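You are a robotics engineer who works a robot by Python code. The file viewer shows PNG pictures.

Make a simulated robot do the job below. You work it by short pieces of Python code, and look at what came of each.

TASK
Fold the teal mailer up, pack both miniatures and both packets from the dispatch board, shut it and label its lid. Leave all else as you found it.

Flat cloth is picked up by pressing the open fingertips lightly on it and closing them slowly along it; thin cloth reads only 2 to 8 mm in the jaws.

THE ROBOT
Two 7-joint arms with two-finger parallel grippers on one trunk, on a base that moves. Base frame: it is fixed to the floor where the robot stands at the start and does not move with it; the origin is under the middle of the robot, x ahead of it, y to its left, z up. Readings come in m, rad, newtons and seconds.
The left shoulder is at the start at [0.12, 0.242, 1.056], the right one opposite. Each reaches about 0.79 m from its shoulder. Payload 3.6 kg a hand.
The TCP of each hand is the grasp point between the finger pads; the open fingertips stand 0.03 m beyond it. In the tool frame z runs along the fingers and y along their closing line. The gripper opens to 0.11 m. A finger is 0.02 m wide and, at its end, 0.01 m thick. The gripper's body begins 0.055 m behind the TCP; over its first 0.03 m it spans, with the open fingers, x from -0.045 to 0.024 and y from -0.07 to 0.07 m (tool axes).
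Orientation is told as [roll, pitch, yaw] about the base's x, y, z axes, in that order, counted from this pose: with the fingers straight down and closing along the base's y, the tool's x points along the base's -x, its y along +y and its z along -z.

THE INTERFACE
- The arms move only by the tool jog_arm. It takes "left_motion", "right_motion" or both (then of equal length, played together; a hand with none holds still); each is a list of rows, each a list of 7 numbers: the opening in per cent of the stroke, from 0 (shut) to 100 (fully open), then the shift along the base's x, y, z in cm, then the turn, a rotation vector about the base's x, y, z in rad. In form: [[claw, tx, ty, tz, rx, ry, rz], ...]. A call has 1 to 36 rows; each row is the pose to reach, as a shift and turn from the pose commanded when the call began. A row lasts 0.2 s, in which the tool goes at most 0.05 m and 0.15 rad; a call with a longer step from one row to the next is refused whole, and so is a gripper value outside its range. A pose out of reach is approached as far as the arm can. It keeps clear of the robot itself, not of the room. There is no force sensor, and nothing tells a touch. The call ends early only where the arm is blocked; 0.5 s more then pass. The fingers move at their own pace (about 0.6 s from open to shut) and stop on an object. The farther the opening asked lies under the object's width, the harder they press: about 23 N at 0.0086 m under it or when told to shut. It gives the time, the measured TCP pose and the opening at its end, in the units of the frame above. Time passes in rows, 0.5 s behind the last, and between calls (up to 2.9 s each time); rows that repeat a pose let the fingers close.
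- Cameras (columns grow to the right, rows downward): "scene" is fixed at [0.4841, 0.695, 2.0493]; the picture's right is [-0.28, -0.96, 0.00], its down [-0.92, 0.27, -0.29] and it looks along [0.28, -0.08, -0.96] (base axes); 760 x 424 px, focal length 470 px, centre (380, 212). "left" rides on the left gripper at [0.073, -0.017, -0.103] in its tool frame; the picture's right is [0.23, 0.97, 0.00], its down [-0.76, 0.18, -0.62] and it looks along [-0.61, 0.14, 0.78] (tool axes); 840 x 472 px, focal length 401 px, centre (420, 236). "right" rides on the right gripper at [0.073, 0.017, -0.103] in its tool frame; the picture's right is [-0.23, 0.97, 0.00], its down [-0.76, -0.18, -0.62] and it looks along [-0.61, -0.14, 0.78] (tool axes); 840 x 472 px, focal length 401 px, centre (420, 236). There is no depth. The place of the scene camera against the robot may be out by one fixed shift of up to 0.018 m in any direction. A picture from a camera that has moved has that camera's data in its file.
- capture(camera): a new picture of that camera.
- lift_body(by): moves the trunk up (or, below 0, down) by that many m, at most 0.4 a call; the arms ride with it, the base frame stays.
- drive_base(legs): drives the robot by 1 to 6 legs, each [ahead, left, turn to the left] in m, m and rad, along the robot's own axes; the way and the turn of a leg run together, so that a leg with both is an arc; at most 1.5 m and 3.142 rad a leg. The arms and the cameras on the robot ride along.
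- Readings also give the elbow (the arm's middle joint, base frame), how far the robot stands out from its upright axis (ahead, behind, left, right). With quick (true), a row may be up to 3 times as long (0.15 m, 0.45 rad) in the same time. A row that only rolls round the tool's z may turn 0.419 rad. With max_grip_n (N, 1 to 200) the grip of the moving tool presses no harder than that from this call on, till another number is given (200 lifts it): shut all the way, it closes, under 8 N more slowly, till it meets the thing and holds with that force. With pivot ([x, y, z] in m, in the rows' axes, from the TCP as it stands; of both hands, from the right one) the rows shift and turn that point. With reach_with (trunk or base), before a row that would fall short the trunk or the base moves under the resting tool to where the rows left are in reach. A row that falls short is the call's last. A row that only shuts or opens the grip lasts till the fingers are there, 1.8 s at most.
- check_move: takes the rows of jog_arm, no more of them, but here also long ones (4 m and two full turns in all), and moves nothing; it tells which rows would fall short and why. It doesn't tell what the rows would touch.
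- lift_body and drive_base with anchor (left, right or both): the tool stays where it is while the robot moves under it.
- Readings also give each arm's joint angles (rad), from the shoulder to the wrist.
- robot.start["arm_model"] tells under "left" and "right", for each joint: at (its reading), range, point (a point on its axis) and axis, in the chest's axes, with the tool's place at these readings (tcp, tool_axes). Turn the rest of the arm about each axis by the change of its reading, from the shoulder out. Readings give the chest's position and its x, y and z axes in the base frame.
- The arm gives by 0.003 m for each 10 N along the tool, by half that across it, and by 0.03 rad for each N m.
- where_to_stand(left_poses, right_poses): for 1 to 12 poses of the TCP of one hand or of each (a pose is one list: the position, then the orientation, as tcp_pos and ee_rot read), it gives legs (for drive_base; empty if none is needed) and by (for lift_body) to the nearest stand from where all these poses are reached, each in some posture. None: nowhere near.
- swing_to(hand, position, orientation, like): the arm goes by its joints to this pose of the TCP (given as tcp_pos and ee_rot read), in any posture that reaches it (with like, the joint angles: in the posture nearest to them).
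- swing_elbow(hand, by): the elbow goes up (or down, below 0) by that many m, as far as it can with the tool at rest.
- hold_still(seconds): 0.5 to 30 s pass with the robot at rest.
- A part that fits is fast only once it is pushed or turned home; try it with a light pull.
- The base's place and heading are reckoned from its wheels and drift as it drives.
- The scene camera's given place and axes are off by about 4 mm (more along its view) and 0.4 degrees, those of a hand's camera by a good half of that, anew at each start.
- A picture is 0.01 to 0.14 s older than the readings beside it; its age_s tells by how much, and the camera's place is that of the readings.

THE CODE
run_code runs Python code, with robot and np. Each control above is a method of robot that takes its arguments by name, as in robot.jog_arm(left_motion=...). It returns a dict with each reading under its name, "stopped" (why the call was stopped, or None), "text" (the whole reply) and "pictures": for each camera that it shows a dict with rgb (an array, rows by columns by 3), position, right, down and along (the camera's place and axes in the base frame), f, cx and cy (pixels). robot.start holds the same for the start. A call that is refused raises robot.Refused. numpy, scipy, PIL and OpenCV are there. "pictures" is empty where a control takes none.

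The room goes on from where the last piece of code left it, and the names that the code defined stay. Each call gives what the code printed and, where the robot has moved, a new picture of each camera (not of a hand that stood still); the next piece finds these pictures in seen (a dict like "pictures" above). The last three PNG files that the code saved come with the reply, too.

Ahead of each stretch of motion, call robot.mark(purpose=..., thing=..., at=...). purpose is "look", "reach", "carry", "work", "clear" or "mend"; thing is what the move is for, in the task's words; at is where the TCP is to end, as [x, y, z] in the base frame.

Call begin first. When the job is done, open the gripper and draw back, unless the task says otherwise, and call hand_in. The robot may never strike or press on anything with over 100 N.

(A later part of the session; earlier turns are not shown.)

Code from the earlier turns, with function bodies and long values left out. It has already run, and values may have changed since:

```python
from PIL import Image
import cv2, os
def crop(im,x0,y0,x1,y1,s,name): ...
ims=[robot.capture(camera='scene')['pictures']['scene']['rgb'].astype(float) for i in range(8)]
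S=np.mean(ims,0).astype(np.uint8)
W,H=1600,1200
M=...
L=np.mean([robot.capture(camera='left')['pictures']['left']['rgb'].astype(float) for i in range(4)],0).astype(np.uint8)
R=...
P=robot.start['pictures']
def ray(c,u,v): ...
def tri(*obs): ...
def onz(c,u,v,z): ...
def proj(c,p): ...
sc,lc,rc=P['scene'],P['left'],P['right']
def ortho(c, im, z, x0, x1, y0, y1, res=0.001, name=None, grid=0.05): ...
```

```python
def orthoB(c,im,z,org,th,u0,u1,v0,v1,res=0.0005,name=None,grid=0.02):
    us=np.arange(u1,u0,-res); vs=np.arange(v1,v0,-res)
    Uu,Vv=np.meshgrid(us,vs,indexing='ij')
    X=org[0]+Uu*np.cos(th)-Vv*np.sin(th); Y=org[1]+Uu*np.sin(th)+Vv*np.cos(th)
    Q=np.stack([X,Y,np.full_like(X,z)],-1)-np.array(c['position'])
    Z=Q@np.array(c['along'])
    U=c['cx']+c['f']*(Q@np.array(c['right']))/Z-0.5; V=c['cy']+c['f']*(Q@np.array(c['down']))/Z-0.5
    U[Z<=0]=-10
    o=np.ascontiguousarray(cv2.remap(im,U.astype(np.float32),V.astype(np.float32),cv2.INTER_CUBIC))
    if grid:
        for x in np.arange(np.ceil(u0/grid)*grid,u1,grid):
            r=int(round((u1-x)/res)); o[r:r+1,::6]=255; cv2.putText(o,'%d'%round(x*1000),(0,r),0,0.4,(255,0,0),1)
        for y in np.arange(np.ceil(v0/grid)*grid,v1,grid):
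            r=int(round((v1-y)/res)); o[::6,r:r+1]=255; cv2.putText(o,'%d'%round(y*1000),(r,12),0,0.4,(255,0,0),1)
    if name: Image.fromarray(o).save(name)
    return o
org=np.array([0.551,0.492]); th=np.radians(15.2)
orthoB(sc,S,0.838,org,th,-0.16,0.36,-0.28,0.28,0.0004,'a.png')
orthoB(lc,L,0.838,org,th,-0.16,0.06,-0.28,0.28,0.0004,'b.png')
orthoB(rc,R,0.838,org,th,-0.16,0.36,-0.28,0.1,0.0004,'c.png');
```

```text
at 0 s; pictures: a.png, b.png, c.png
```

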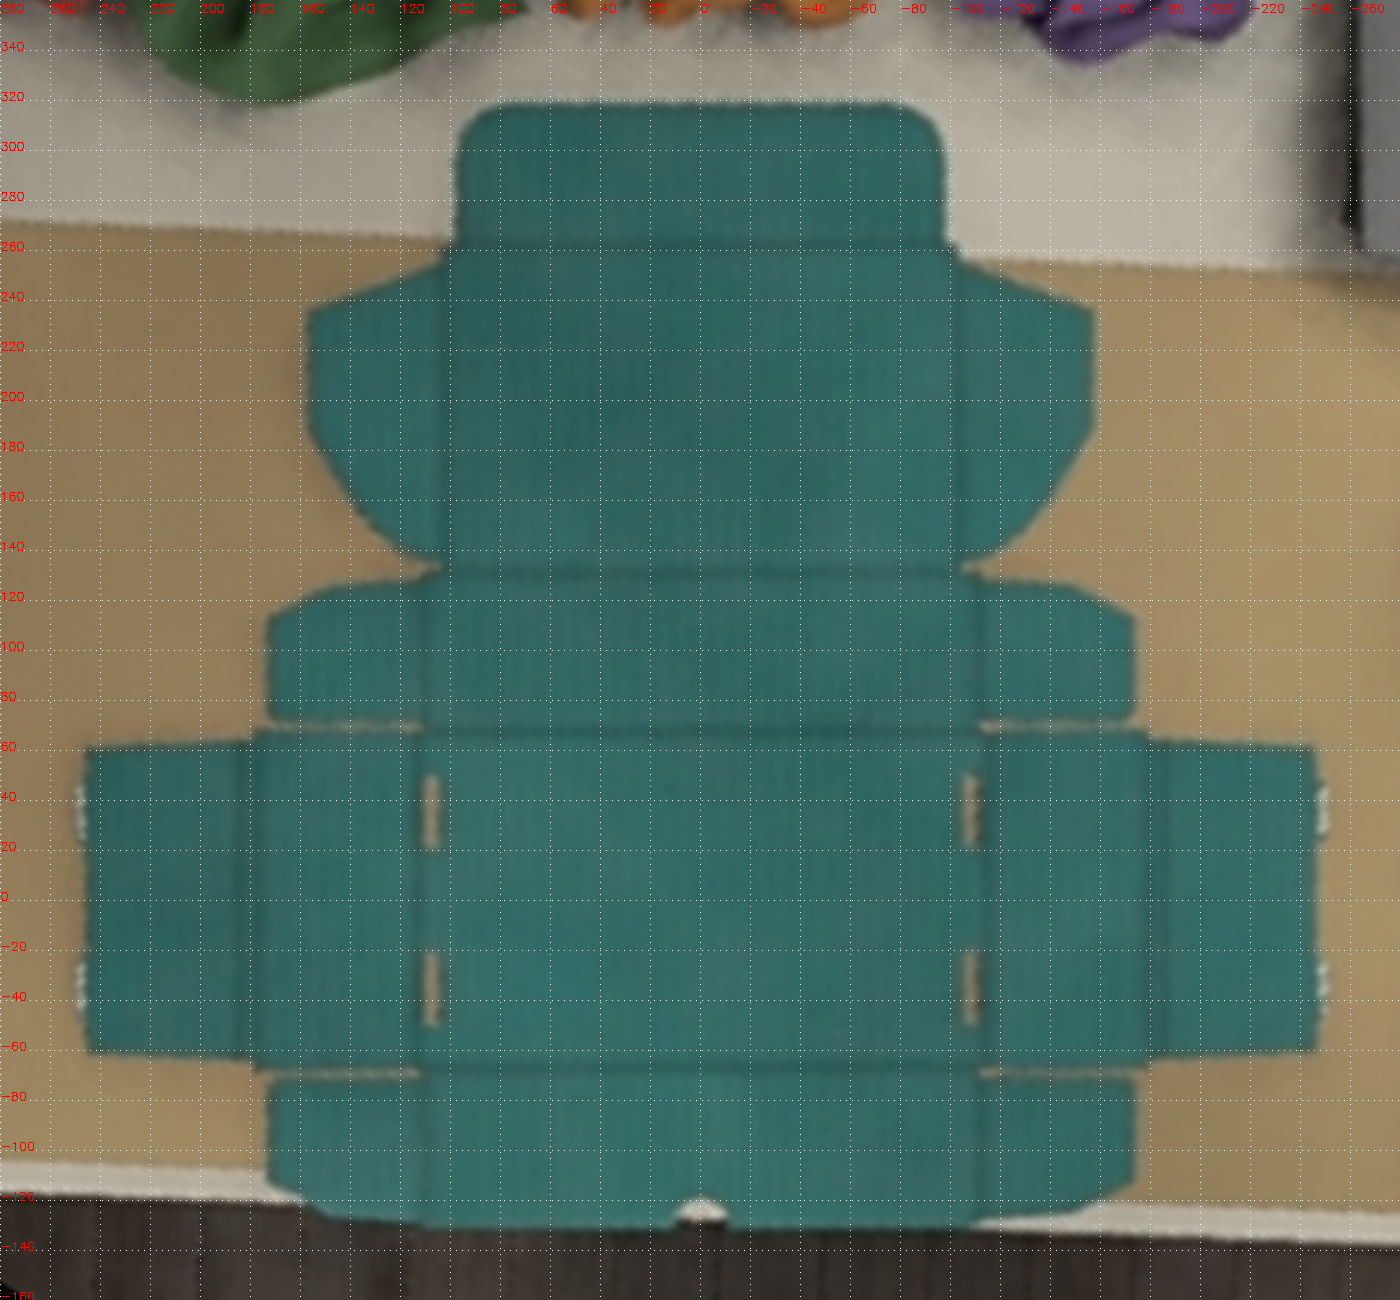

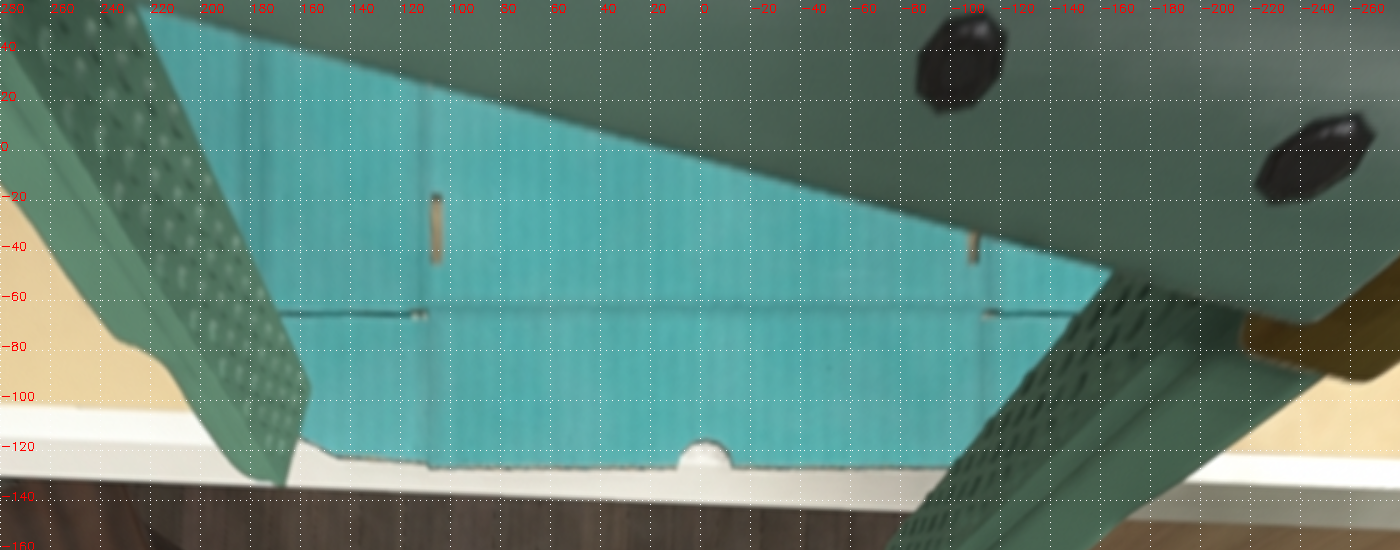

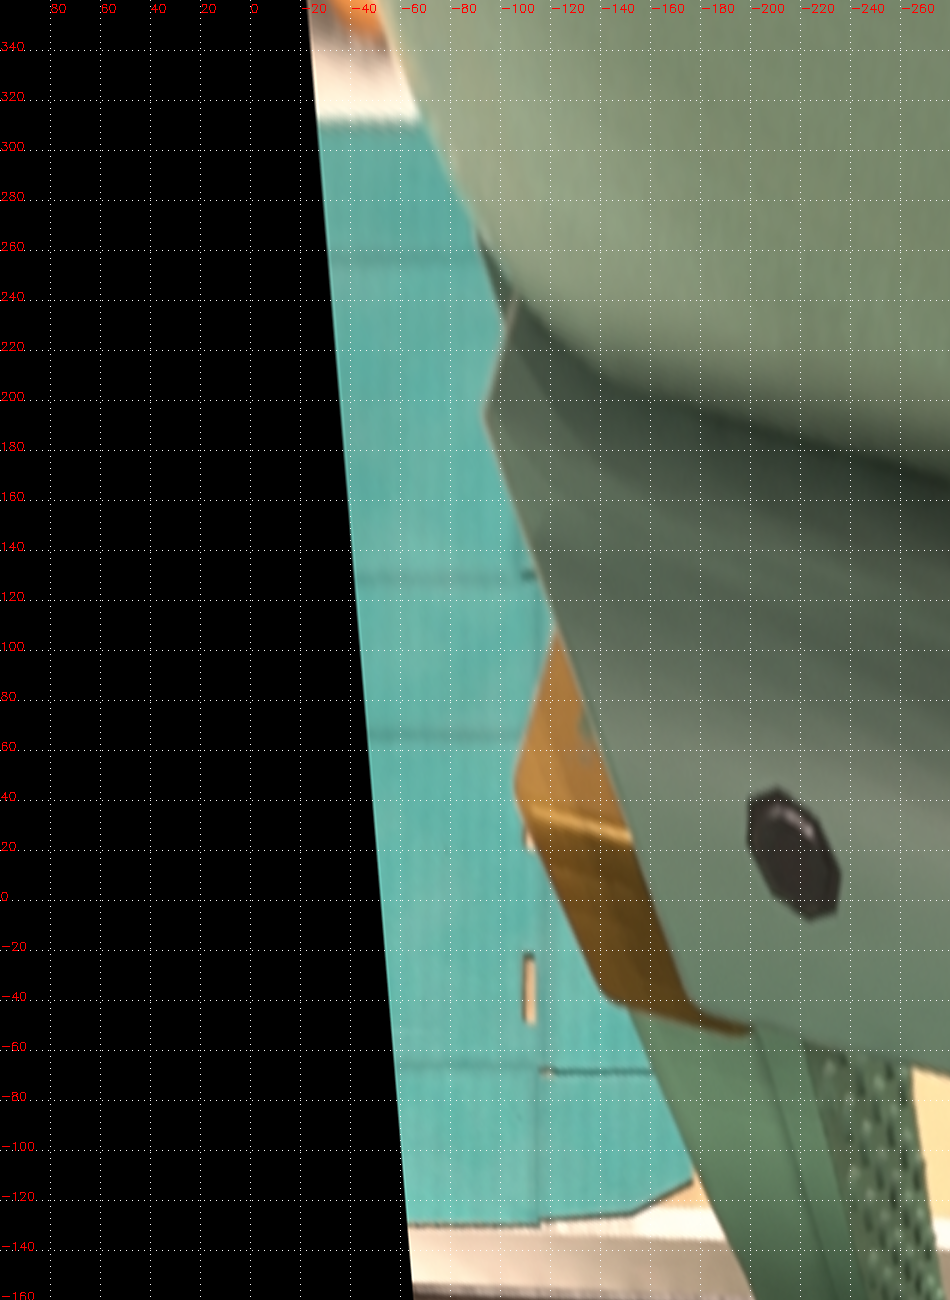

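```python
from scipy.spatial.transform import Rotation as Rot, Slerp
from scipy.optimize import least_squares
for uv in [(575,108),(632,160),(605,122)]: print('floor L',uv,onz(lc,*uv,0).round(3))
for z in (0.4,0.5,0.6,0.7): print(z,onz(lc,632,17,z).round(3),onz(lc,637,180,z).round(3))
print('drawers',onz(rc,375,90,0).round(3),onz(rc,465,245,0).round(3),onz(rc,100,230,0).round(3))
AM=robot.start['arm_model']
def fk(h,q,full=False):
    m=AM[h];R=np.eye(3);t=np.zeros(3);pts=[];axs=[]
    for i in range(7):
        a=np.array(m['axis'][i]);a=a/np.linalg.norm(a);p=np.array(m['point'][i])
        pts.append(R@p+t);axs.append(R@a)
        Ri=Rot.from_rotvec(a*(q[i]-m['at'][i])).as_matrix()
        t=R@(p-Ri@p)+t;R=R@Ri
    p=R@np.array(m['tcp'])+t;Rt=R@np.array(m['tool_axes']).T
    return (p,Rt,np.array(pts),np.array(axs)) if full else (p,Rt)
for h in ('left','right'):
    p,Rt,pts,axs=fk(h,np.zeros(7),True);print(h,p.round(3),Rt.round(2).T);print(np.c_[pts,axs].round(3))
print([m for m in dir(robot) if not m.startswith('_')])
Image.fromarray(cv2.resize(L,None,fx=2,fy=2,interpolation=cv2.INTER_CUBIC)).save('a.png')
crop(S,440,320,760,424,5,'b.png')
```

```text
floor L (575, 108) [0.551 0.994 0.   ]
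floor L (632, 160) [0.663 1.245 0.   ]
floor L (605, 122) [0.569 1.099 0.   ]
0.4 [0.28  0.826 0.4  ] [0.55  1.002 0.4  ]
0.5 [0.274 0.776 0.5  ] [0.507 0.928 0.5  ]
0.6 [0.268 0.726 0.6  ] [0.464 0.853 0.6  ]
0.7 [0.262 0.675 0.7  ] [0.42  0.779 0.7  ]
drawers [ 0.56  -0.152  0.   ] [1.199 0.009 0.   ] [ 0.819 -1.297  0.   ]
left [ 0.02   0.242 -0.79 ] [[-1. -0. -0.]
 [-0.  1.  0.]
 [ 0.  0. -1.]]
[[ 0.019  0.174  0.     0.    -1.    -0.   ]
 [ 0.019  0.241  0.     1.     0.     0.   ]
 [ 0.019  0.241 -0.093 -0.    -0.     1.   ]
 [ 0.049  0.242 -0.312  0.    -1.    -0.   ]
 [ 0.02   0.242 -0.404 -0.    -0.     1.   ]
 [ 0.02   0.242 -0.6    0.    -0.866  0.5  ]
 [ 0.02   0.242 -0.655 -0.    -0.     1.   ]]
right [ 0.02  -0.242 -0.79 ] [[-1. -0. -0.]
 [-0.  1.  0.]
 [ 0.  0. -1.]]
[[ 0.019 -0.174  0.     0.    -1.    -0.   ]
 [ 0.019 -0.242  0.    -1.    -0.    -0.   ]
 [ 0.019 -0.242 -0.094  0.     0.    -1.   ]
 [ 0.049 -0.242 -0.312  0.    -1.    -0.   ]
 [ 0.019 -0.242 -0.404  0.     0.    -1.   ]
 [ 0.02  -0.242 -0.6    0.    -0.866 -0.5  ]
 [ 0.02  -0.242 -0.655  0.001  0.    -1.   ]]
['Refused', 'start']
at 0 s; pictures: a.png, b.png
```

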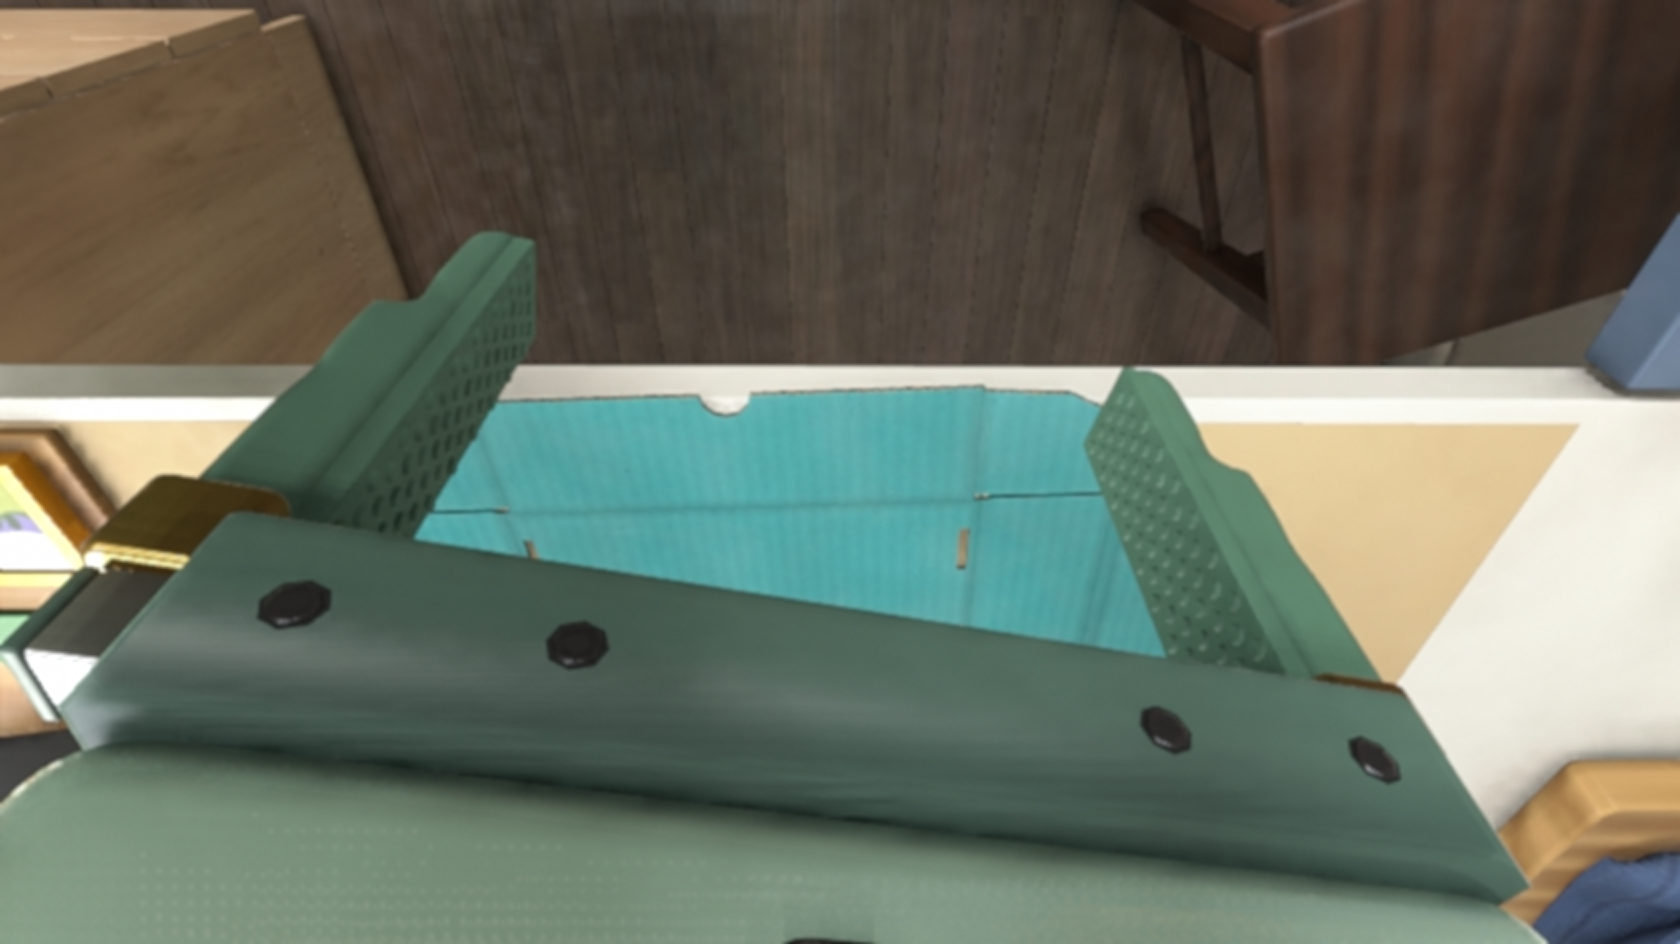

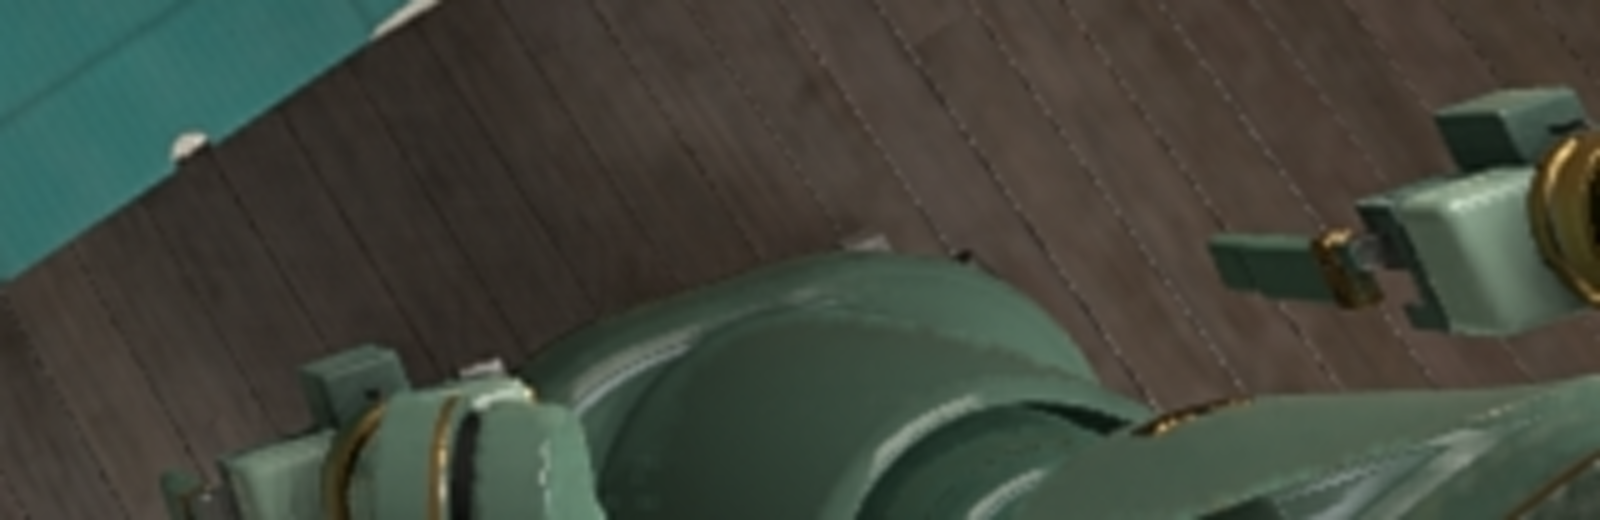

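```python
tn=np.radians(13.0);nv=np.array([np.cos(tn),np.sin(tn)]);tv=np.array([-np.sin(tn),np.cos(tn)])
def nt(p): return np.array([p[:2]@nv,p[:2]@tv,p[2]]).round(3)
for uv in [(795,180),(812,196),(840,110),(840,197)]:
    print(uv,[nt(onz(lc,*uv,z)) for z in (0.7,0.837,0.9)])
print('table edge',nt(onz(lc,700,197,0.836)),nt(onz(lc,100,198,0.836)),nt(onz(lc,788,212,0.836)))
print('chair',[nt(onz(lc,632,17,z)) for z in (0.45,)],nt(onz(lc,575,108,0)))
crop(L,700,60,840,300,5,'a.png')
Image.fromarray(cv2.resize(S,None,fx=2,fy=2,interpolation=cv2.INTER_CUBIC)).save('b.png')
for uv in [(560,385),(610,368),(650,380)]: print(nt(onz(sc,*uv,0.2)),onz(sc,*uv,0.2).round(3))
```

```text
(795, 180) [array([0.585, 0.859, 0.7  ]), array([0.504, 0.71 , 0.837]), array([0.467, 0.642, 0.9  ])]
(812, 196) [array([0.608, 0.894, 0.7  ]), array([0.52 , 0.734, 0.837]), array([0.479, 0.661, 0.9  ])]
(840, 110) [array([0.497, 0.856, 0.7  ]), array([0.444, 0.709, 0.837]), array([0.42 , 0.641, 0.9  ])]
(840, 197) [array([0.609, 0.93 , 0.7  ]), array([0.521, 0.759, 0.837]), array([0.48, 0.68, 0.9 ])]
table edge [0.521 0.639 0.836] [0.523 0.123 0.836] [0.537 0.724 0.836]
chair [array([0.45 , 0.718, 0.45 ])] [0.761 0.845 0.   ]
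[0.211 0.038 0.2  ] [0.197 0.085 0.2  ]
[ 0.169 -0.16   0.2  ] [ 0.2   -0.118  0.2  ]
[ 0.062 -0.263  0.2  ] [ 0.12  -0.242  0.2  ]
at 0 s; pictures: a.png, b.png
```

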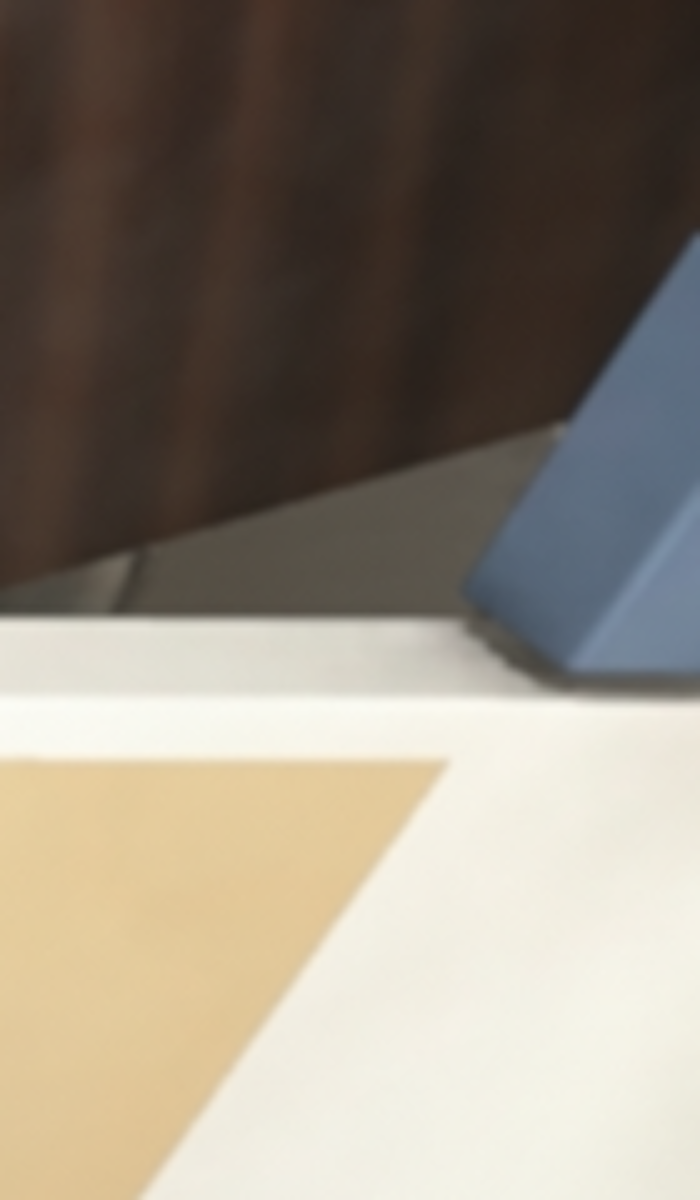

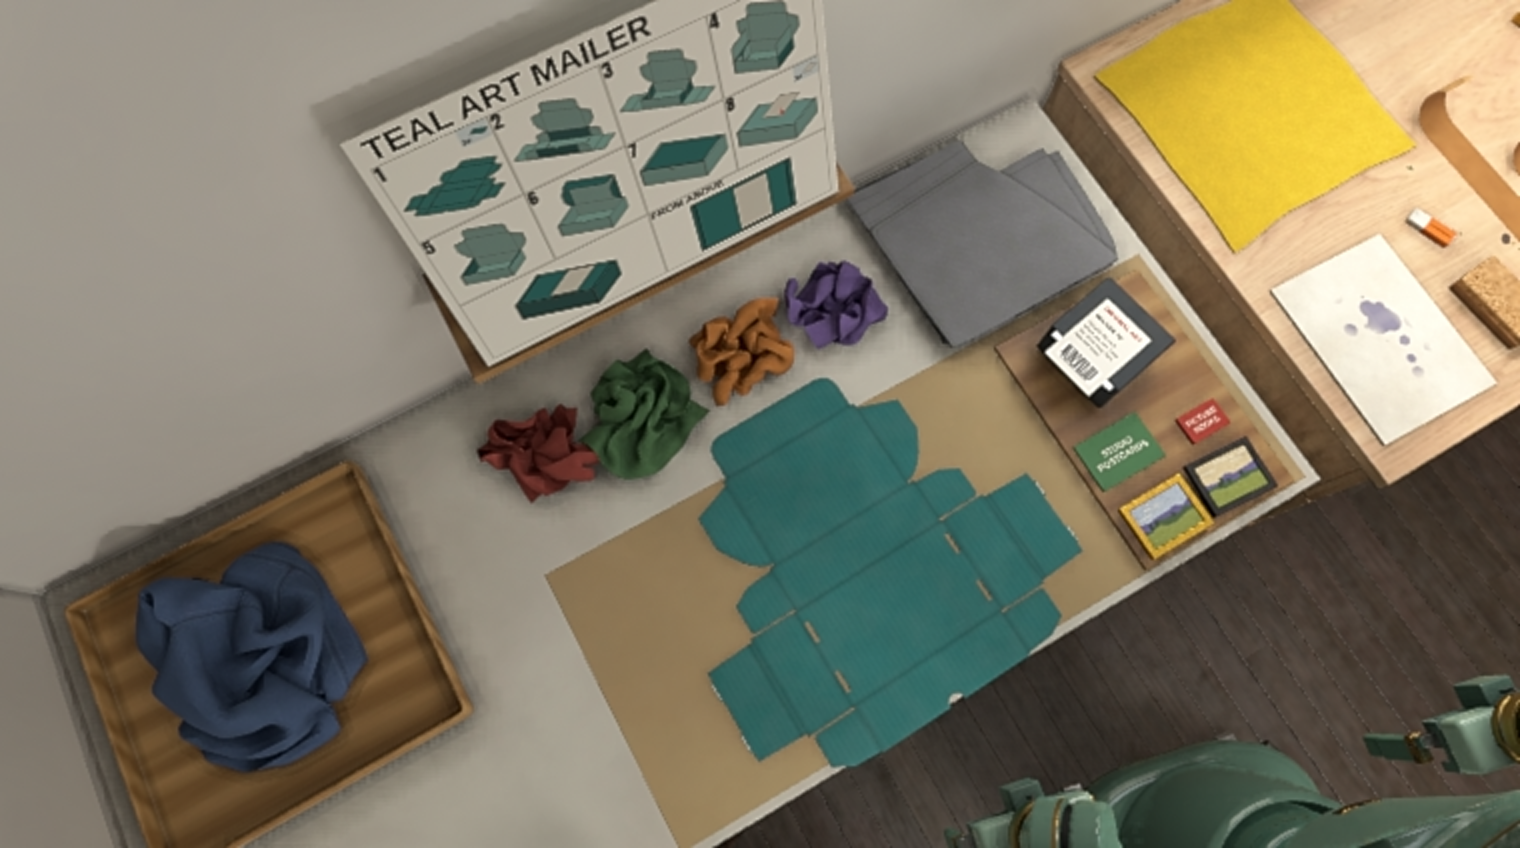

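```python
R0=np.diag([-1.,1,-1])
def Rof(e): return Rot.from_euler('xyz',e).as_matrix()@R0
def eul(R): return Rot.from_matrix(R@R0.T).as_euler('xyz')
st=robot.start
def toolcam(c,st,h):
    R=Rof(st[h+'_ee_rot']);p=np.array(st[h+'_tcp_pos'])
    d=dict(c);d['position']=R.T@(np.array(c['position'])-p)
    for k in('right','down','along'): d[k]=R.T@np.array(c[k])
    return d
tl=toolcam(lc,st,'left');tr=toolcam(rc,st,'right')
print({k:np.round(tl[k],4) for k in('position','right','down','along')})
print({k:np.round(tr[k],4) for k in('position','right','down','along')})
def planeimg(c,im,o,a,b,ar,br,res,name=None,grid=0.01):
    A=np.arange(ar[0],ar[1],res);B=np.arange(br[1],br[0],-res)
    Bb,Aa=np.meshgrid(B,A,indexing='ij')
    Q=np.array(o)+Aa[...,None]*np.array(a)+Bb[...,None]*np.array(b)-np.array(c['position'])
    Z=Q@np.array(c['along'])
    U=c['cx']+c['f']*(Q@np.array(c['right']))/Z-0.5; V=c['cy']+c['f']*(Q@np.array(c['down']))/Z-0.5
    U[Z<=0]=-10
    o_=np.ascontiguousarray(cv2.remap(im,U.astype(np.float32),V.astype(np.float32),cv2.INTER_CUBIC))
    if grid:
        for x in np.arange(np.ceil(br[0]/grid)*grid,br[1],grid):
            r=int(round((br[1]-x)/res)); o_[r:r+1,::6]=255; cv2.putText(o_,'%d'%round(x*1000),(0,r),0,0.4,(255,0,0),1)
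        for y in np.arange(np.ceil(ar[0]/grid)*grid,ar[1],grid):
            r=int(round((y-ar[0])/res)); o_[::6,r:r+1]=255; cv2.putText(o_,'%d'%round(y*1000),(r,12),0,0.4,(255,0,0),1)
    if name: Image.fromarray(o_).save(name)
    return o_
planeimg(tl,L,[0.01,0,0],[0,1,0],[0,0,1],(-0.1,0.1),(-0.08,0.045),0.00015,'a.png')
orthoB(sc,S,0.855,org,th,-0.16,0.26,-0.62,-0.26,0.0004,'b.png');
```

```text
{'position': array([ 0.0747, -0.0177, -0.102 ]), 'right': array([ 2.276e-01,  9.738e-01, -7.000e-04]), 'down': array([-0.7615,  0.1776, -0.6234]), 'along': array([-0.607 ,  0.1424,  0.7818])}
{'position': array([ 0.0724,  0.0145, -0.1035]), 'right': array([-2.275e-01,  9.738e-01,  4.000e-04]), 'down': array([-0.7629, -0.1781, -0.6214]), 'along': array([-0.6052, -0.1416,  0.7835])}
at 0 s; pictures: a.png, b.png
```

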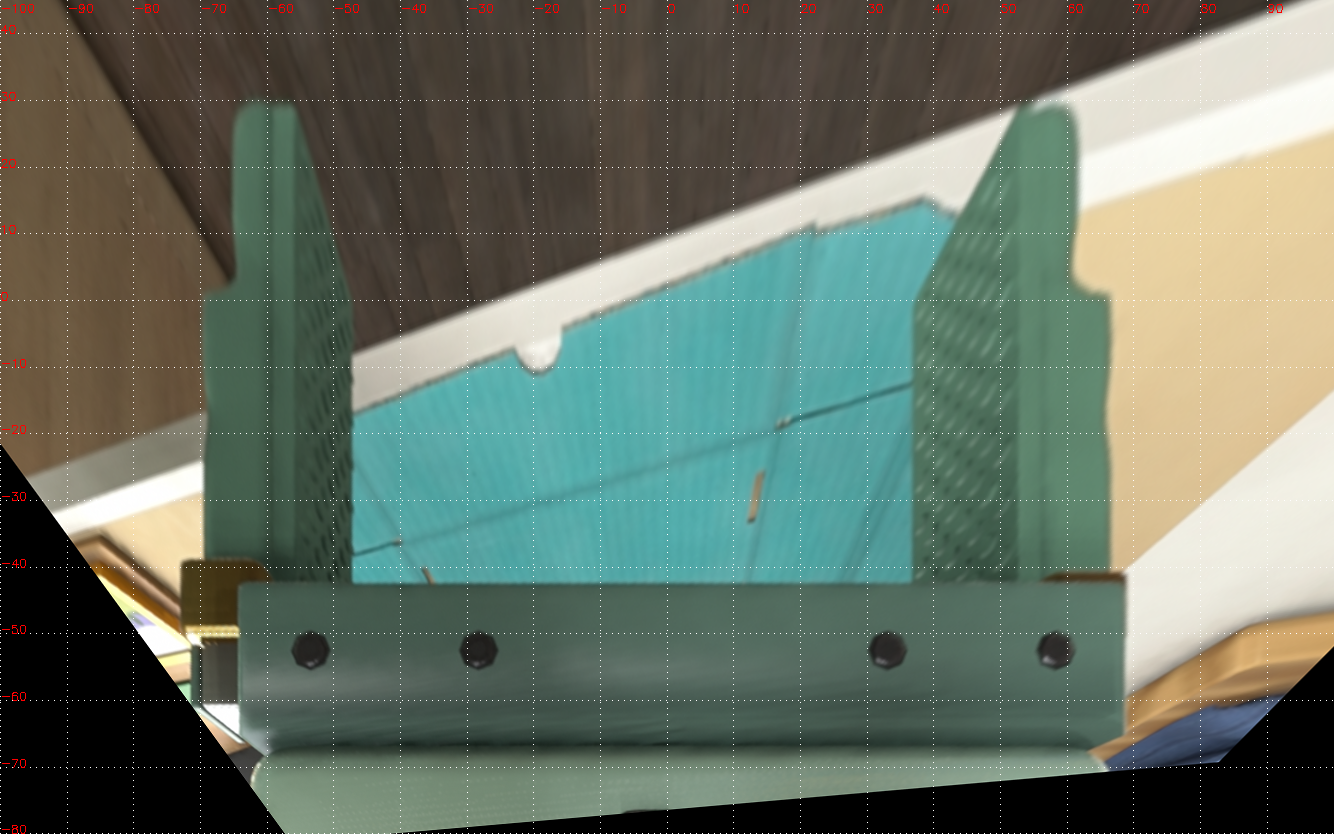

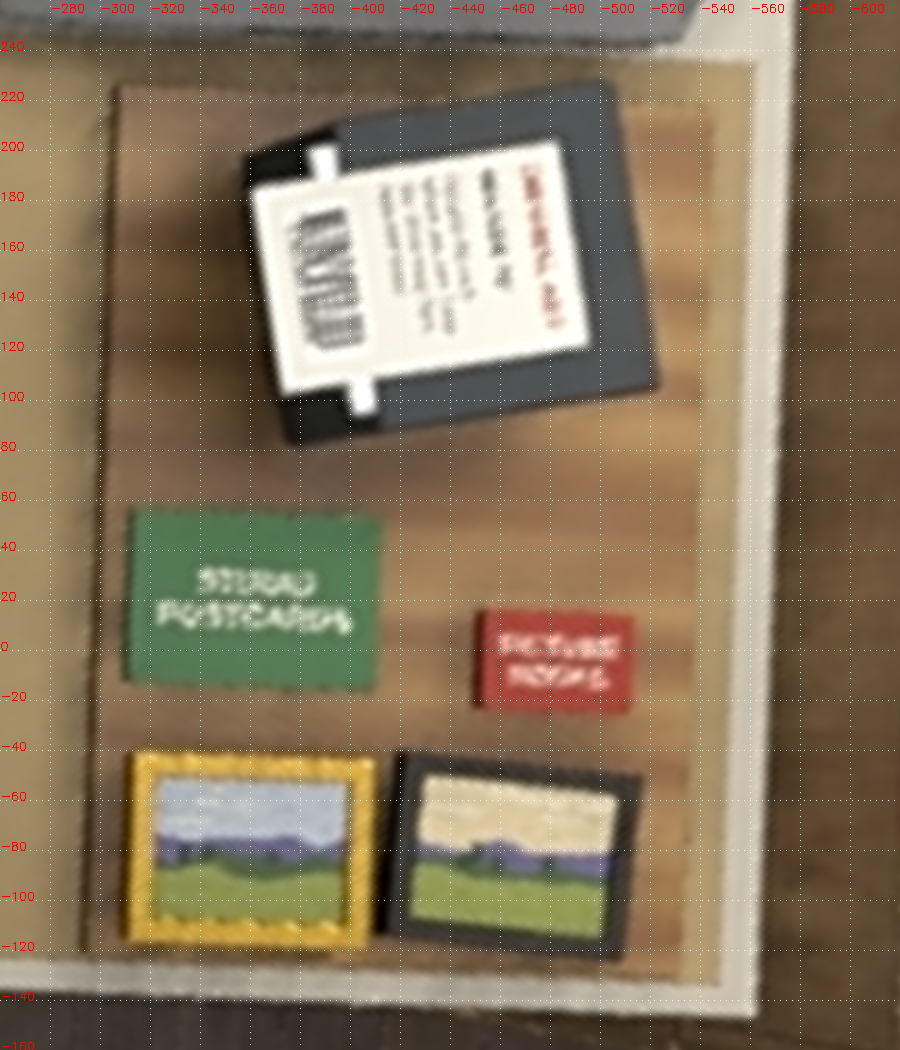

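```python
RNG=np.array(AM['left']['range'])
def jac(h,q):
    p,R,pts,axs=fk(h,q,True)
    return p,R,np.r_[np.cross(axs,p-pts).T,axs.T*0.25],pts
def ik(h,p,R,q0,iters=60,null=0.0):
    q=np.array(q0,float)
    mid=RNG.mean(1);half=(RNG[:,1]-RNG[:,0])/2
    for i in range(iters):
        pp,RR,J,pts=jac(h,q)
        e=np.r_[p-pp,0.25*Rot.from_matrix(R@RR.T).as_rotvec()]
        Ji=J.T@np.linalg.inv(J@J.T+1e-4*np.eye(6))
        dq=Ji@e
        if null and i<iters-8:
            g=-((q-mid)/half)**5
            dq+=(np.eye(7)-Ji@J)@g*null
        n=np.abs(dq).max()
        if n>0.3: dq*=0.3/n
        q=np.clip(q+dq,RNG[:,0],RNG[:,1])
        if not null and np.linalg.norm(e)<2e-4: break
    pp,RR,J,pts=jac(h,q)
    return q,np.linalg.norm(np.r_[p-pp,0.25*Rot.from_matrix(R@RR.T).as_rotvec()]),pts[3]
U=np.array([1.,0,0]);V=np.array([0,1.,0]);W=np.array([0,0,1.])
def rv(a,deg): a=np.array(a,float);return Rot.from_rotvec(a/np.linalg.norm(a)*np.radians(deg)).as_matrix()
def frame(z,x):
    z=np.array(z,float);z/=np.linalg.norm(z);x=np.array(x,float);x=x-z*(x@z);x/=np.linalg.norm(x)
    return np.c_[x,np.cross(z,x),z]
def about(pose,pt,ax,deg):
    Q=rv(ax,deg);return (np.array(pt)+Q@(pose[0]-np.array(pt)),Q@pose[1])
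def shift(pose,d): return (pose[0]+np.array(d),pose[1])
def interp(a,b,t):
    r=Rot.from_matrix(b[1]@a[1].T).as_rotvec()
    return (a[0]+(b[0]-a[0])*t,Rot.from_rotvec(r*t).as_matrix()@a[1])
def dens(ps,dp=0.04,dr=0.2):
    o=[ps[0]]
    for a,b in zip(ps,ps[1:]):
        n=int(max(1,np.ceil(np.linalg.norm(b[0]-a[0])/dp),np.ceil(Rot.from_matrix(b[1]@a[1].T).magnitude()/dr)))
        o+=[interp(a,b,(i+1)/n) for i in range(n)]
    return o
def testseq(s):
    c=0.022
    g=(np.array([c-0.052,s*0.222,0.001]),frame(rv(W,-s*20)@U,s*V))
    seq=[g]+[about(g,[c+0.067,0,0],V,a) for a in (25,50,75,50,25,0)]
    g2=shift(g,[0.075,0,0]);c=0.097
    seq+=[about(g2,[0,s*0.181,0.003],U,s*a) for a in (0,45,90,110)]
    e=(np.array([c-0.135,s*0.145,0.001]),frame(U,-s*V))
    seq+=[shift(e,[-0.05,0,0])]+[about(e,[c-0.067,0,0],V,a) for a in (0,45,90,125,90)]
    e2=seq[-1]
    seq+=[about(e2,[c-0.067,s*0.111,0],W,-s*a) for a in (45,90,120)]
    b=(np.array([c+0.067,s*0.17,0.055]),frame([0,-s,-1],s*V))
    seq+=[shift(b,[0,s*0.05,0.05]),b,about(b,[c+0.067,0,0],V,-30),b]+[about(b,[c+0.067,s*0.111,0],W,s*a) for a in (45,90,115)]
    return seq
rng=np.random.default_rng(0)
def tochest(pose,D,zs,voff=0.035,pitch=10):
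    Rc=rv(V,pitch);pc=np.array([0.09-D,-voff,zs-0.836])
    return Rc.T@(pose[0]-pc),Rc.T@pose[1]
for D,zs in [(0.43,1.24),(0.40,1.28)]:
  for h,s in(('left',1),('right',-1)):
    seq=dens(testseq(s),0.06,0.3);res=[]
    for k in range(10):
        q,e,el=ik(h,*tochest(seq[0],D,zs),rng.uniform(RNG[:,0],RNG[:,1])*0.7,50,0.2)
        if e>0.002 or any(np.abs(q-r[1]).max()<0.5 for r in res): continue
        q0=q.copy();es=[];qs=[]
        for ps in seq[1:]:
            q,e,el=ik(h,*tochest(ps,D,zs),q,14,0.15);es.append(e);qs.append(q)
        res.append((max(es),q0));qs=np.array(qs)
        print(D,zs,h,q0.round(2),'maxerr %.3f'%max(es),[i for i,e in enumerate(es) if e>0.003][:12],len(es),qs.min(0).round(1),qs.max(0).round(1))
```

```text
0.43 1.24 left [-0.35 -0.11  0.36  1.78 -1.4   0.92 -0.69] maxerr 0.797 [40, 41, 42, 43, 44, 45, 46, 47, 48, 49, 50, 51] 67 [-0.5 -0.  -1.4  0.9 -2.9 -2.9 -3. ] [1.2 1.  0.2 2.4 2.9 1.7 1.9]
0.43 1.24 left [-0.41  0.15  0.12  1.78 -0.89  0.65 -0.89] maxerr 0.797 [40, 41, 42, 43, 44, 45, 46, 47, 48, 49, 50, 51] 67 [-0.5 -0.  -1.4  0.9 -2.  -2.9 -3. ] [ 1.2  1.3 -0.1  2.4  2.9  0.1  1.5]
0.43 1.24 right [ 0.51  0.89 -1.65  1.82 -1.15 -1.38  1.08] maxerr 0.751 [40, 41, 42, 43, 44, 45, 46, 47, 48, 49, 50, 51] 67 [ 0.3 -0.1 -1.7  1.  -1.3 -2.9 -3. ] [ 1.3  1.1 -0.5  2.4  2.9 -0.9  1.6]
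0.43 1.24 right [-0.42  0.03  0.    1.82 -0.93  0.56 -0.96] maxerr 0.751 [40, 41, 42, 43, 44, 45, 46, 47, 48, 49, 50, 51] 67 [-0.4 -0.1 -1.5  1.  -1.2 -2.9 -3. ] [1.2 1.  0.1 2.4 2.9 0.7 1.6]
0.43 1.24 right [-0.41  0.01  0.03  1.82  2.44 -0.58  2.52] maxerr 0.390 [3, 4, 5, 6, 7, 10, 11, 12, 13, 14, 36, 45] 67 [-0.4 -0.  -2.6  1.   0.2 -2.1 -3. ] [ 2.1  1.1 -0.3  2.4  2.9  2.9  3. ]
0.43 1.24 right [-0.4   0.23 -0.17  1.82 -0.33  0.43 -1.37] maxerr 0.751 [40, 41, 42, 43, 44, 45, 46, 47, 48, 49, 50, 51] 67 [-0.4 -0.1 -1.4  1.  -1.  -2.9 -3. ] [ 1.2  0.7 -0.1  2.4  2.9  0.5  1.6]
0.43 1.24 right [-0.03  0.78 -0.92  1.82 -1.64 -0.9   0.99] maxerr 0.751 [40, 41, 42, 43, 44, 45, 46, 47, 48, 49, 50, 51] 67 [-0.1 -0.1 -1.5  1.  -1.8 -2.9 -3. ] [ 1.2  1.1 -0.5  2.4  2.9 -0.6  1.6]
0.4 1.28 left [-0.42  0.11  0.14  1.63 -0.85  0.82 -1.08] maxerr 0.727 [34, 35, 40, 41, 42, 43, 44, 45, 46, 47, 48, 49] 67 [-0.5 -0.1 -1.3  1.2 -1.3 -2.5 -3. ] [1.1 1.3 0.2 2.3 2.3 0.9 1.4]
0.4 1.28 left [-0.17  0.81 -0.78  1.63 -1.91 -1.    1.4 ] maxerr 0.727 [34, 35, 40, 41, 42, 43, 44, 45, 46, 47, 48, 49] 67 [-0.3 -0.1 -1.4  1.2 -1.9 -2.5 -3. ] [ 1.1  1.3 -0.5  2.3  2.3 -0.5  1.4]
0.4 1.28 right [ 0.05  0.76 -1.12  1.66 -1.61 -1.12  1.14] maxerr 0.670 [40, 41, 42, 43, 44, 45, 46, 47, 48, 49, 50] 67 [-0.1 -0.1 -1.6  1.1 -1.7 -2.4 -3. ] [ 1.4  1.1 -0.8  2.4  2.4 -0.6  1.7]
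0.4 1.28 right [-0.43  0.02  0.02  1.66 -0.82  0.72 -1.19] maxerr 0.670 [40, 41, 42, 43, 44, 45, 46, 47, 48, 49, 50] 67 [-0.5 -0.1 -1.6  1.1 -1.3 -2.4 -3. ] [1.4 0.9 0.1 2.4 2.4 0.8 1.7]
0.4 1.28 right [ 0.47  0.81 -1.73  1.66 -1.16 -1.52  1.21] maxerr 0.670 [40, 41, 42, 43, 44, 45, 46, 47, 48, 49, 50] 67 [ 0.2 -0.1 -1.7  1.1 -1.4 -2.4 -3. ] [ 1.4  1.1 -0.8  2.4  2.4 -0.6  1.7]
at 0 s; pictures: none, as the robot has not moved
```

```python
def testseq(s):
    c=0.022
    g=(np.array([c-0.052,s*0.222,0.001]),frame(rv(W,-s*20)@U,-s*V))
    seq=[g]+[about(g,[c+0.067,0,0],V,a) for a in (25,50,75,100,50,25,0)]
    g2=shift(g,[0.075,0,0]);c=0.097
    seq+=[about(g2,[0,s*0.181,0.003],U,s*a) for a in (0,45,90,110)]
    e=(np.array([c-0.135,s*0.145,0.001]),frame(U,-s*V))
    seq+=[shift(e,[-0.05,0,0])]+[about(e,[c-0.067,0,0],V,a) for a in (0,45,90,125,90)]
    e2=seq[-1]
    seq+=[about(e2,[c-0.067,s*0.111,0],W,-s*a) for a in (45,90,120)]
    b=(np.array([c+0.067,s*0.17,0.055]),frame([0,-s*0.6,-1],s*V))
    seq+=[shift(b,[0,s*0.05,0.05]),b,about(b,[c+0.067,0,0],V,-30),b]+[about(b,[c+0.067,s*0.111,0],W,s*a) for a in (45,90,115)]
    return seq
for D,zs in [(0.42,1.22),(0.40,1.28)]:
  for h,s in(('left',1),('right',-1)):
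    seq=dens(testseq(s),0.06,0.3);res=[]
    for k in range(10):
        q,e,el=ik(h,*tochest(seq[0],D,zs),rng.uniform(RNG[:,0],RNG[:,1])*0.7,50,0.2)
        if e>0.002 or any(np.abs(q-r[1]).max()<0.8 for r in res): continue
        q0=q.copy();es=[];qs=[]
        for ps in seq[1:]:
            q,e,el=ik(h,*tochest(ps,D,zs),q,14,0.15);es.append(e);qs.append(q)
        res.append((max(es),q0));qs=np.array(qs)
        print(D,zs,h,q0.round(2),'maxerr %.3f'%max(es),[i for i,e in enumerate(es) if e>0.003][:12],len(es),qs.min(0).round(1),qs.max(0).round(1))
```

```text
0.42 1.22 left [-0.43 -0.04  0.3   1.88  2.26 -0.82 -0.22] maxerr 0.224 [29, 30, 31, 32, 38, 39, 40, 41, 42, 43, 44, 45] 71 [-0.5 -0.4 -1.   1.3 -1.6 -2.9 -1.3] [1.3 1.3 1.2 2.4 2.2 0.5 3. ]
0.42 1.22 left [ 0.3   1.09 -1.39  1.88 -1.35 -1.26 -1.94] maxerr 0.770 [3, 4, 5, 6, 7, 8, 9, 10, 11, 19, 20, 21] 71 [-0.3 -0.1 -2.6  0.9 -1.8 -2.9 -3. ] [ 1.7  1.4  0.4  2.4  2.9 -0.5  2.3]
0.42 1.22 left [ 0.07  1.05 -1.1   1.88  1.05  1.11  0.58] maxerr 0.565 [3, 4, 5, 6, 7, 8, 9, 10, 40, 41, 42, 49] 71 [ 0.1  0.4 -2.6  1.2  1.  -2.1 -3. ] [ 2.1  1.4 -0.7  2.5  2.9  2.9  2.5]
0.42 1.22 left [-0.47  0.46 -0.11  1.88 -0.06  0.48  1.68] maxerr 0.224 [29, 30, 31, 32, 38, 39, 40, 41, 42, 43, 44, 45] 71 [-0.5 -0.4 -1.   1.3 -1.6 -2.9 -1.3] [1.3 1.4 1.2 2.4 2.2 0.5 3. ]
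0.42 1.22 left [-0.41 -0.08  0.33  1.88 -1.37  0.87  2.51] maxerr 0.348 [0, 1, 2, 3, 4, 5, 6, 7, 8, 9, 10, 11] 71 [-0.5 -0.4 -0.7  1.3 -2.9 -2.9 -1.3] [1.3 0.5 1.2 2.5 1.6 2.9 3. ]
0.42 1.22 right [-0.46 -0.12  0.12  1.92  2.21 -0.68 -0.39] maxerr 0.321 [5, 6, 30, 31, 32, 37, 38, 39, 40, 41, 42, 43] 71 [-0.5 -0.4 -1.1  1.4 -1.6 -2.9 -0.8] [1.2 1.  1.  2.5 2.2 0.4 3. ]
0.42 1.22 right [ 0.4   0.93 -1.52  1.92 -1.21 -1.31 -2.14] maxerr 0.774 [4, 5, 6, 7, 8, 9, 10, 19, 23, 24, 46, 47] 71 [ 0.4 -0.1 -2.6  0.6 -1.2 -2.9 -3. ] [ 1.7  1.2 -0.3  2.5  2.9 -1.   2.4]
0.42 1.22 right [-0.37  0.52 -0.42  1.92  0.62  0.48  0.93] maxerr 0.321 [5, 6, 30, 31, 32, 37, 38, 39, 40, 41, 42, 43] 71 [-0.5 -0.4 -1.1  1.4 -1.6 -2.9 -0.8] [1.2 1.  1.  2.5 2.2 0.4 3. ]
0.4 1.28 left [-0.24  0.75 -0.66  1.63  0.61  0.92  0.95] maxerr 0.411 [3, 4, 5, 6, 7, 8, 10, 29, 30, 31, 32, 33] 71 [-0.5 -0.4 -2.6  1.3 -1.6 -2.9 -1.1] [2.3 1.4 0.9 2.4 2.9 1.  3. ]
0.4 1.28 left [-0.43  0.34 -0.09  1.63 -0.31  0.71  1.72] maxerr 0.284 [29, 30, 31, 32, 33, 38, 39, 40, 41, 42, 43, 44] 71 [-0.5 -0.4 -0.9  1.3 -1.7 -2.9 -1.1] [1.  1.1 0.9 2.3 2.1 0.7 3. ]
0.4 1.28 left [-0.34 -0.16  0.43  1.63  2.35 -1.09 -0.31] maxerr 0.143 [38, 39, 40, 41, 42, 43, 44, 45] 71 [-0.6 -0.4 -0.7  1.3 -1.1 -2.9 -1.1] [0.9 1.  0.9 2.3 2.1 0.8 2.8]
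0.4 1.28 left [-0.16  0.82 -0.8   1.63 -1.89 -1.01 -1.75] maxerr 0.763 [3, 4, 5, 6, 7, 8, 9, 10, 20, 22, 23, 24] 71 [-0.2  0.2 -2.6  1.2 -1.6 -2.5 -3. ] [ 1.9  1.4 -0.7  2.3  2.3 -0.6  1.9]
0.4 1.28 right [-0.17  0.65 -0.79  1.66  0.74  0.89  0.73] maxerr 0.514 [3, 4, 5, 6, 7, 8, 9, 41, 50, 51, 52, 53] 71 [-0.3  0.2 -2.6  1.1  0.8 -2.2 -3. ] [ 2.2  1.1 -0.6  2.4  2.9  2.9  2.3]
0.4 1.28 right [-0.4  -0.21  0.24  1.66  2.36 -0.93 -0.51] maxerr 0.258 [6, 29, 30, 31, 32, 33, 38, 39, 40, 41, 42, 43] 71 [-0.5 -0.4 -1.   1.3 -1.6 -2.9 -0.9] [0.9 0.8 0.8 2.4 2.  0.6 3. ]
0.4 1.28 right [ 0.17  0.8  -1.31  1.66 -1.46 -1.24 -2.  ] maxerr 0.711 [5, 6, 7, 8, 9, 23, 24, 45, 46, 47, 48, 49] 71 [ 0.2  0.1 -2.6  1.1 -1.3 -2.6 -3. ] [ 1.7  1.1 -0.9  2.4  2.3 -0.8  2.1]
0.4 1.28 right [ 0.61  0.78 -1.92  1.66  1.13  1.65  0.27] maxerr 0.258 [4, 5, 6, 9, 10, 29, 30, 31, 32, 33, 38, 39] 71 [-0.5 -0.4 -2.6  1.3 -1.6 -2.9 -0.9] [2.3 1.1 0.8 2.4 2.9 1.4 3. ]
at 0 s; pictures: none, as the robot has not moved
```

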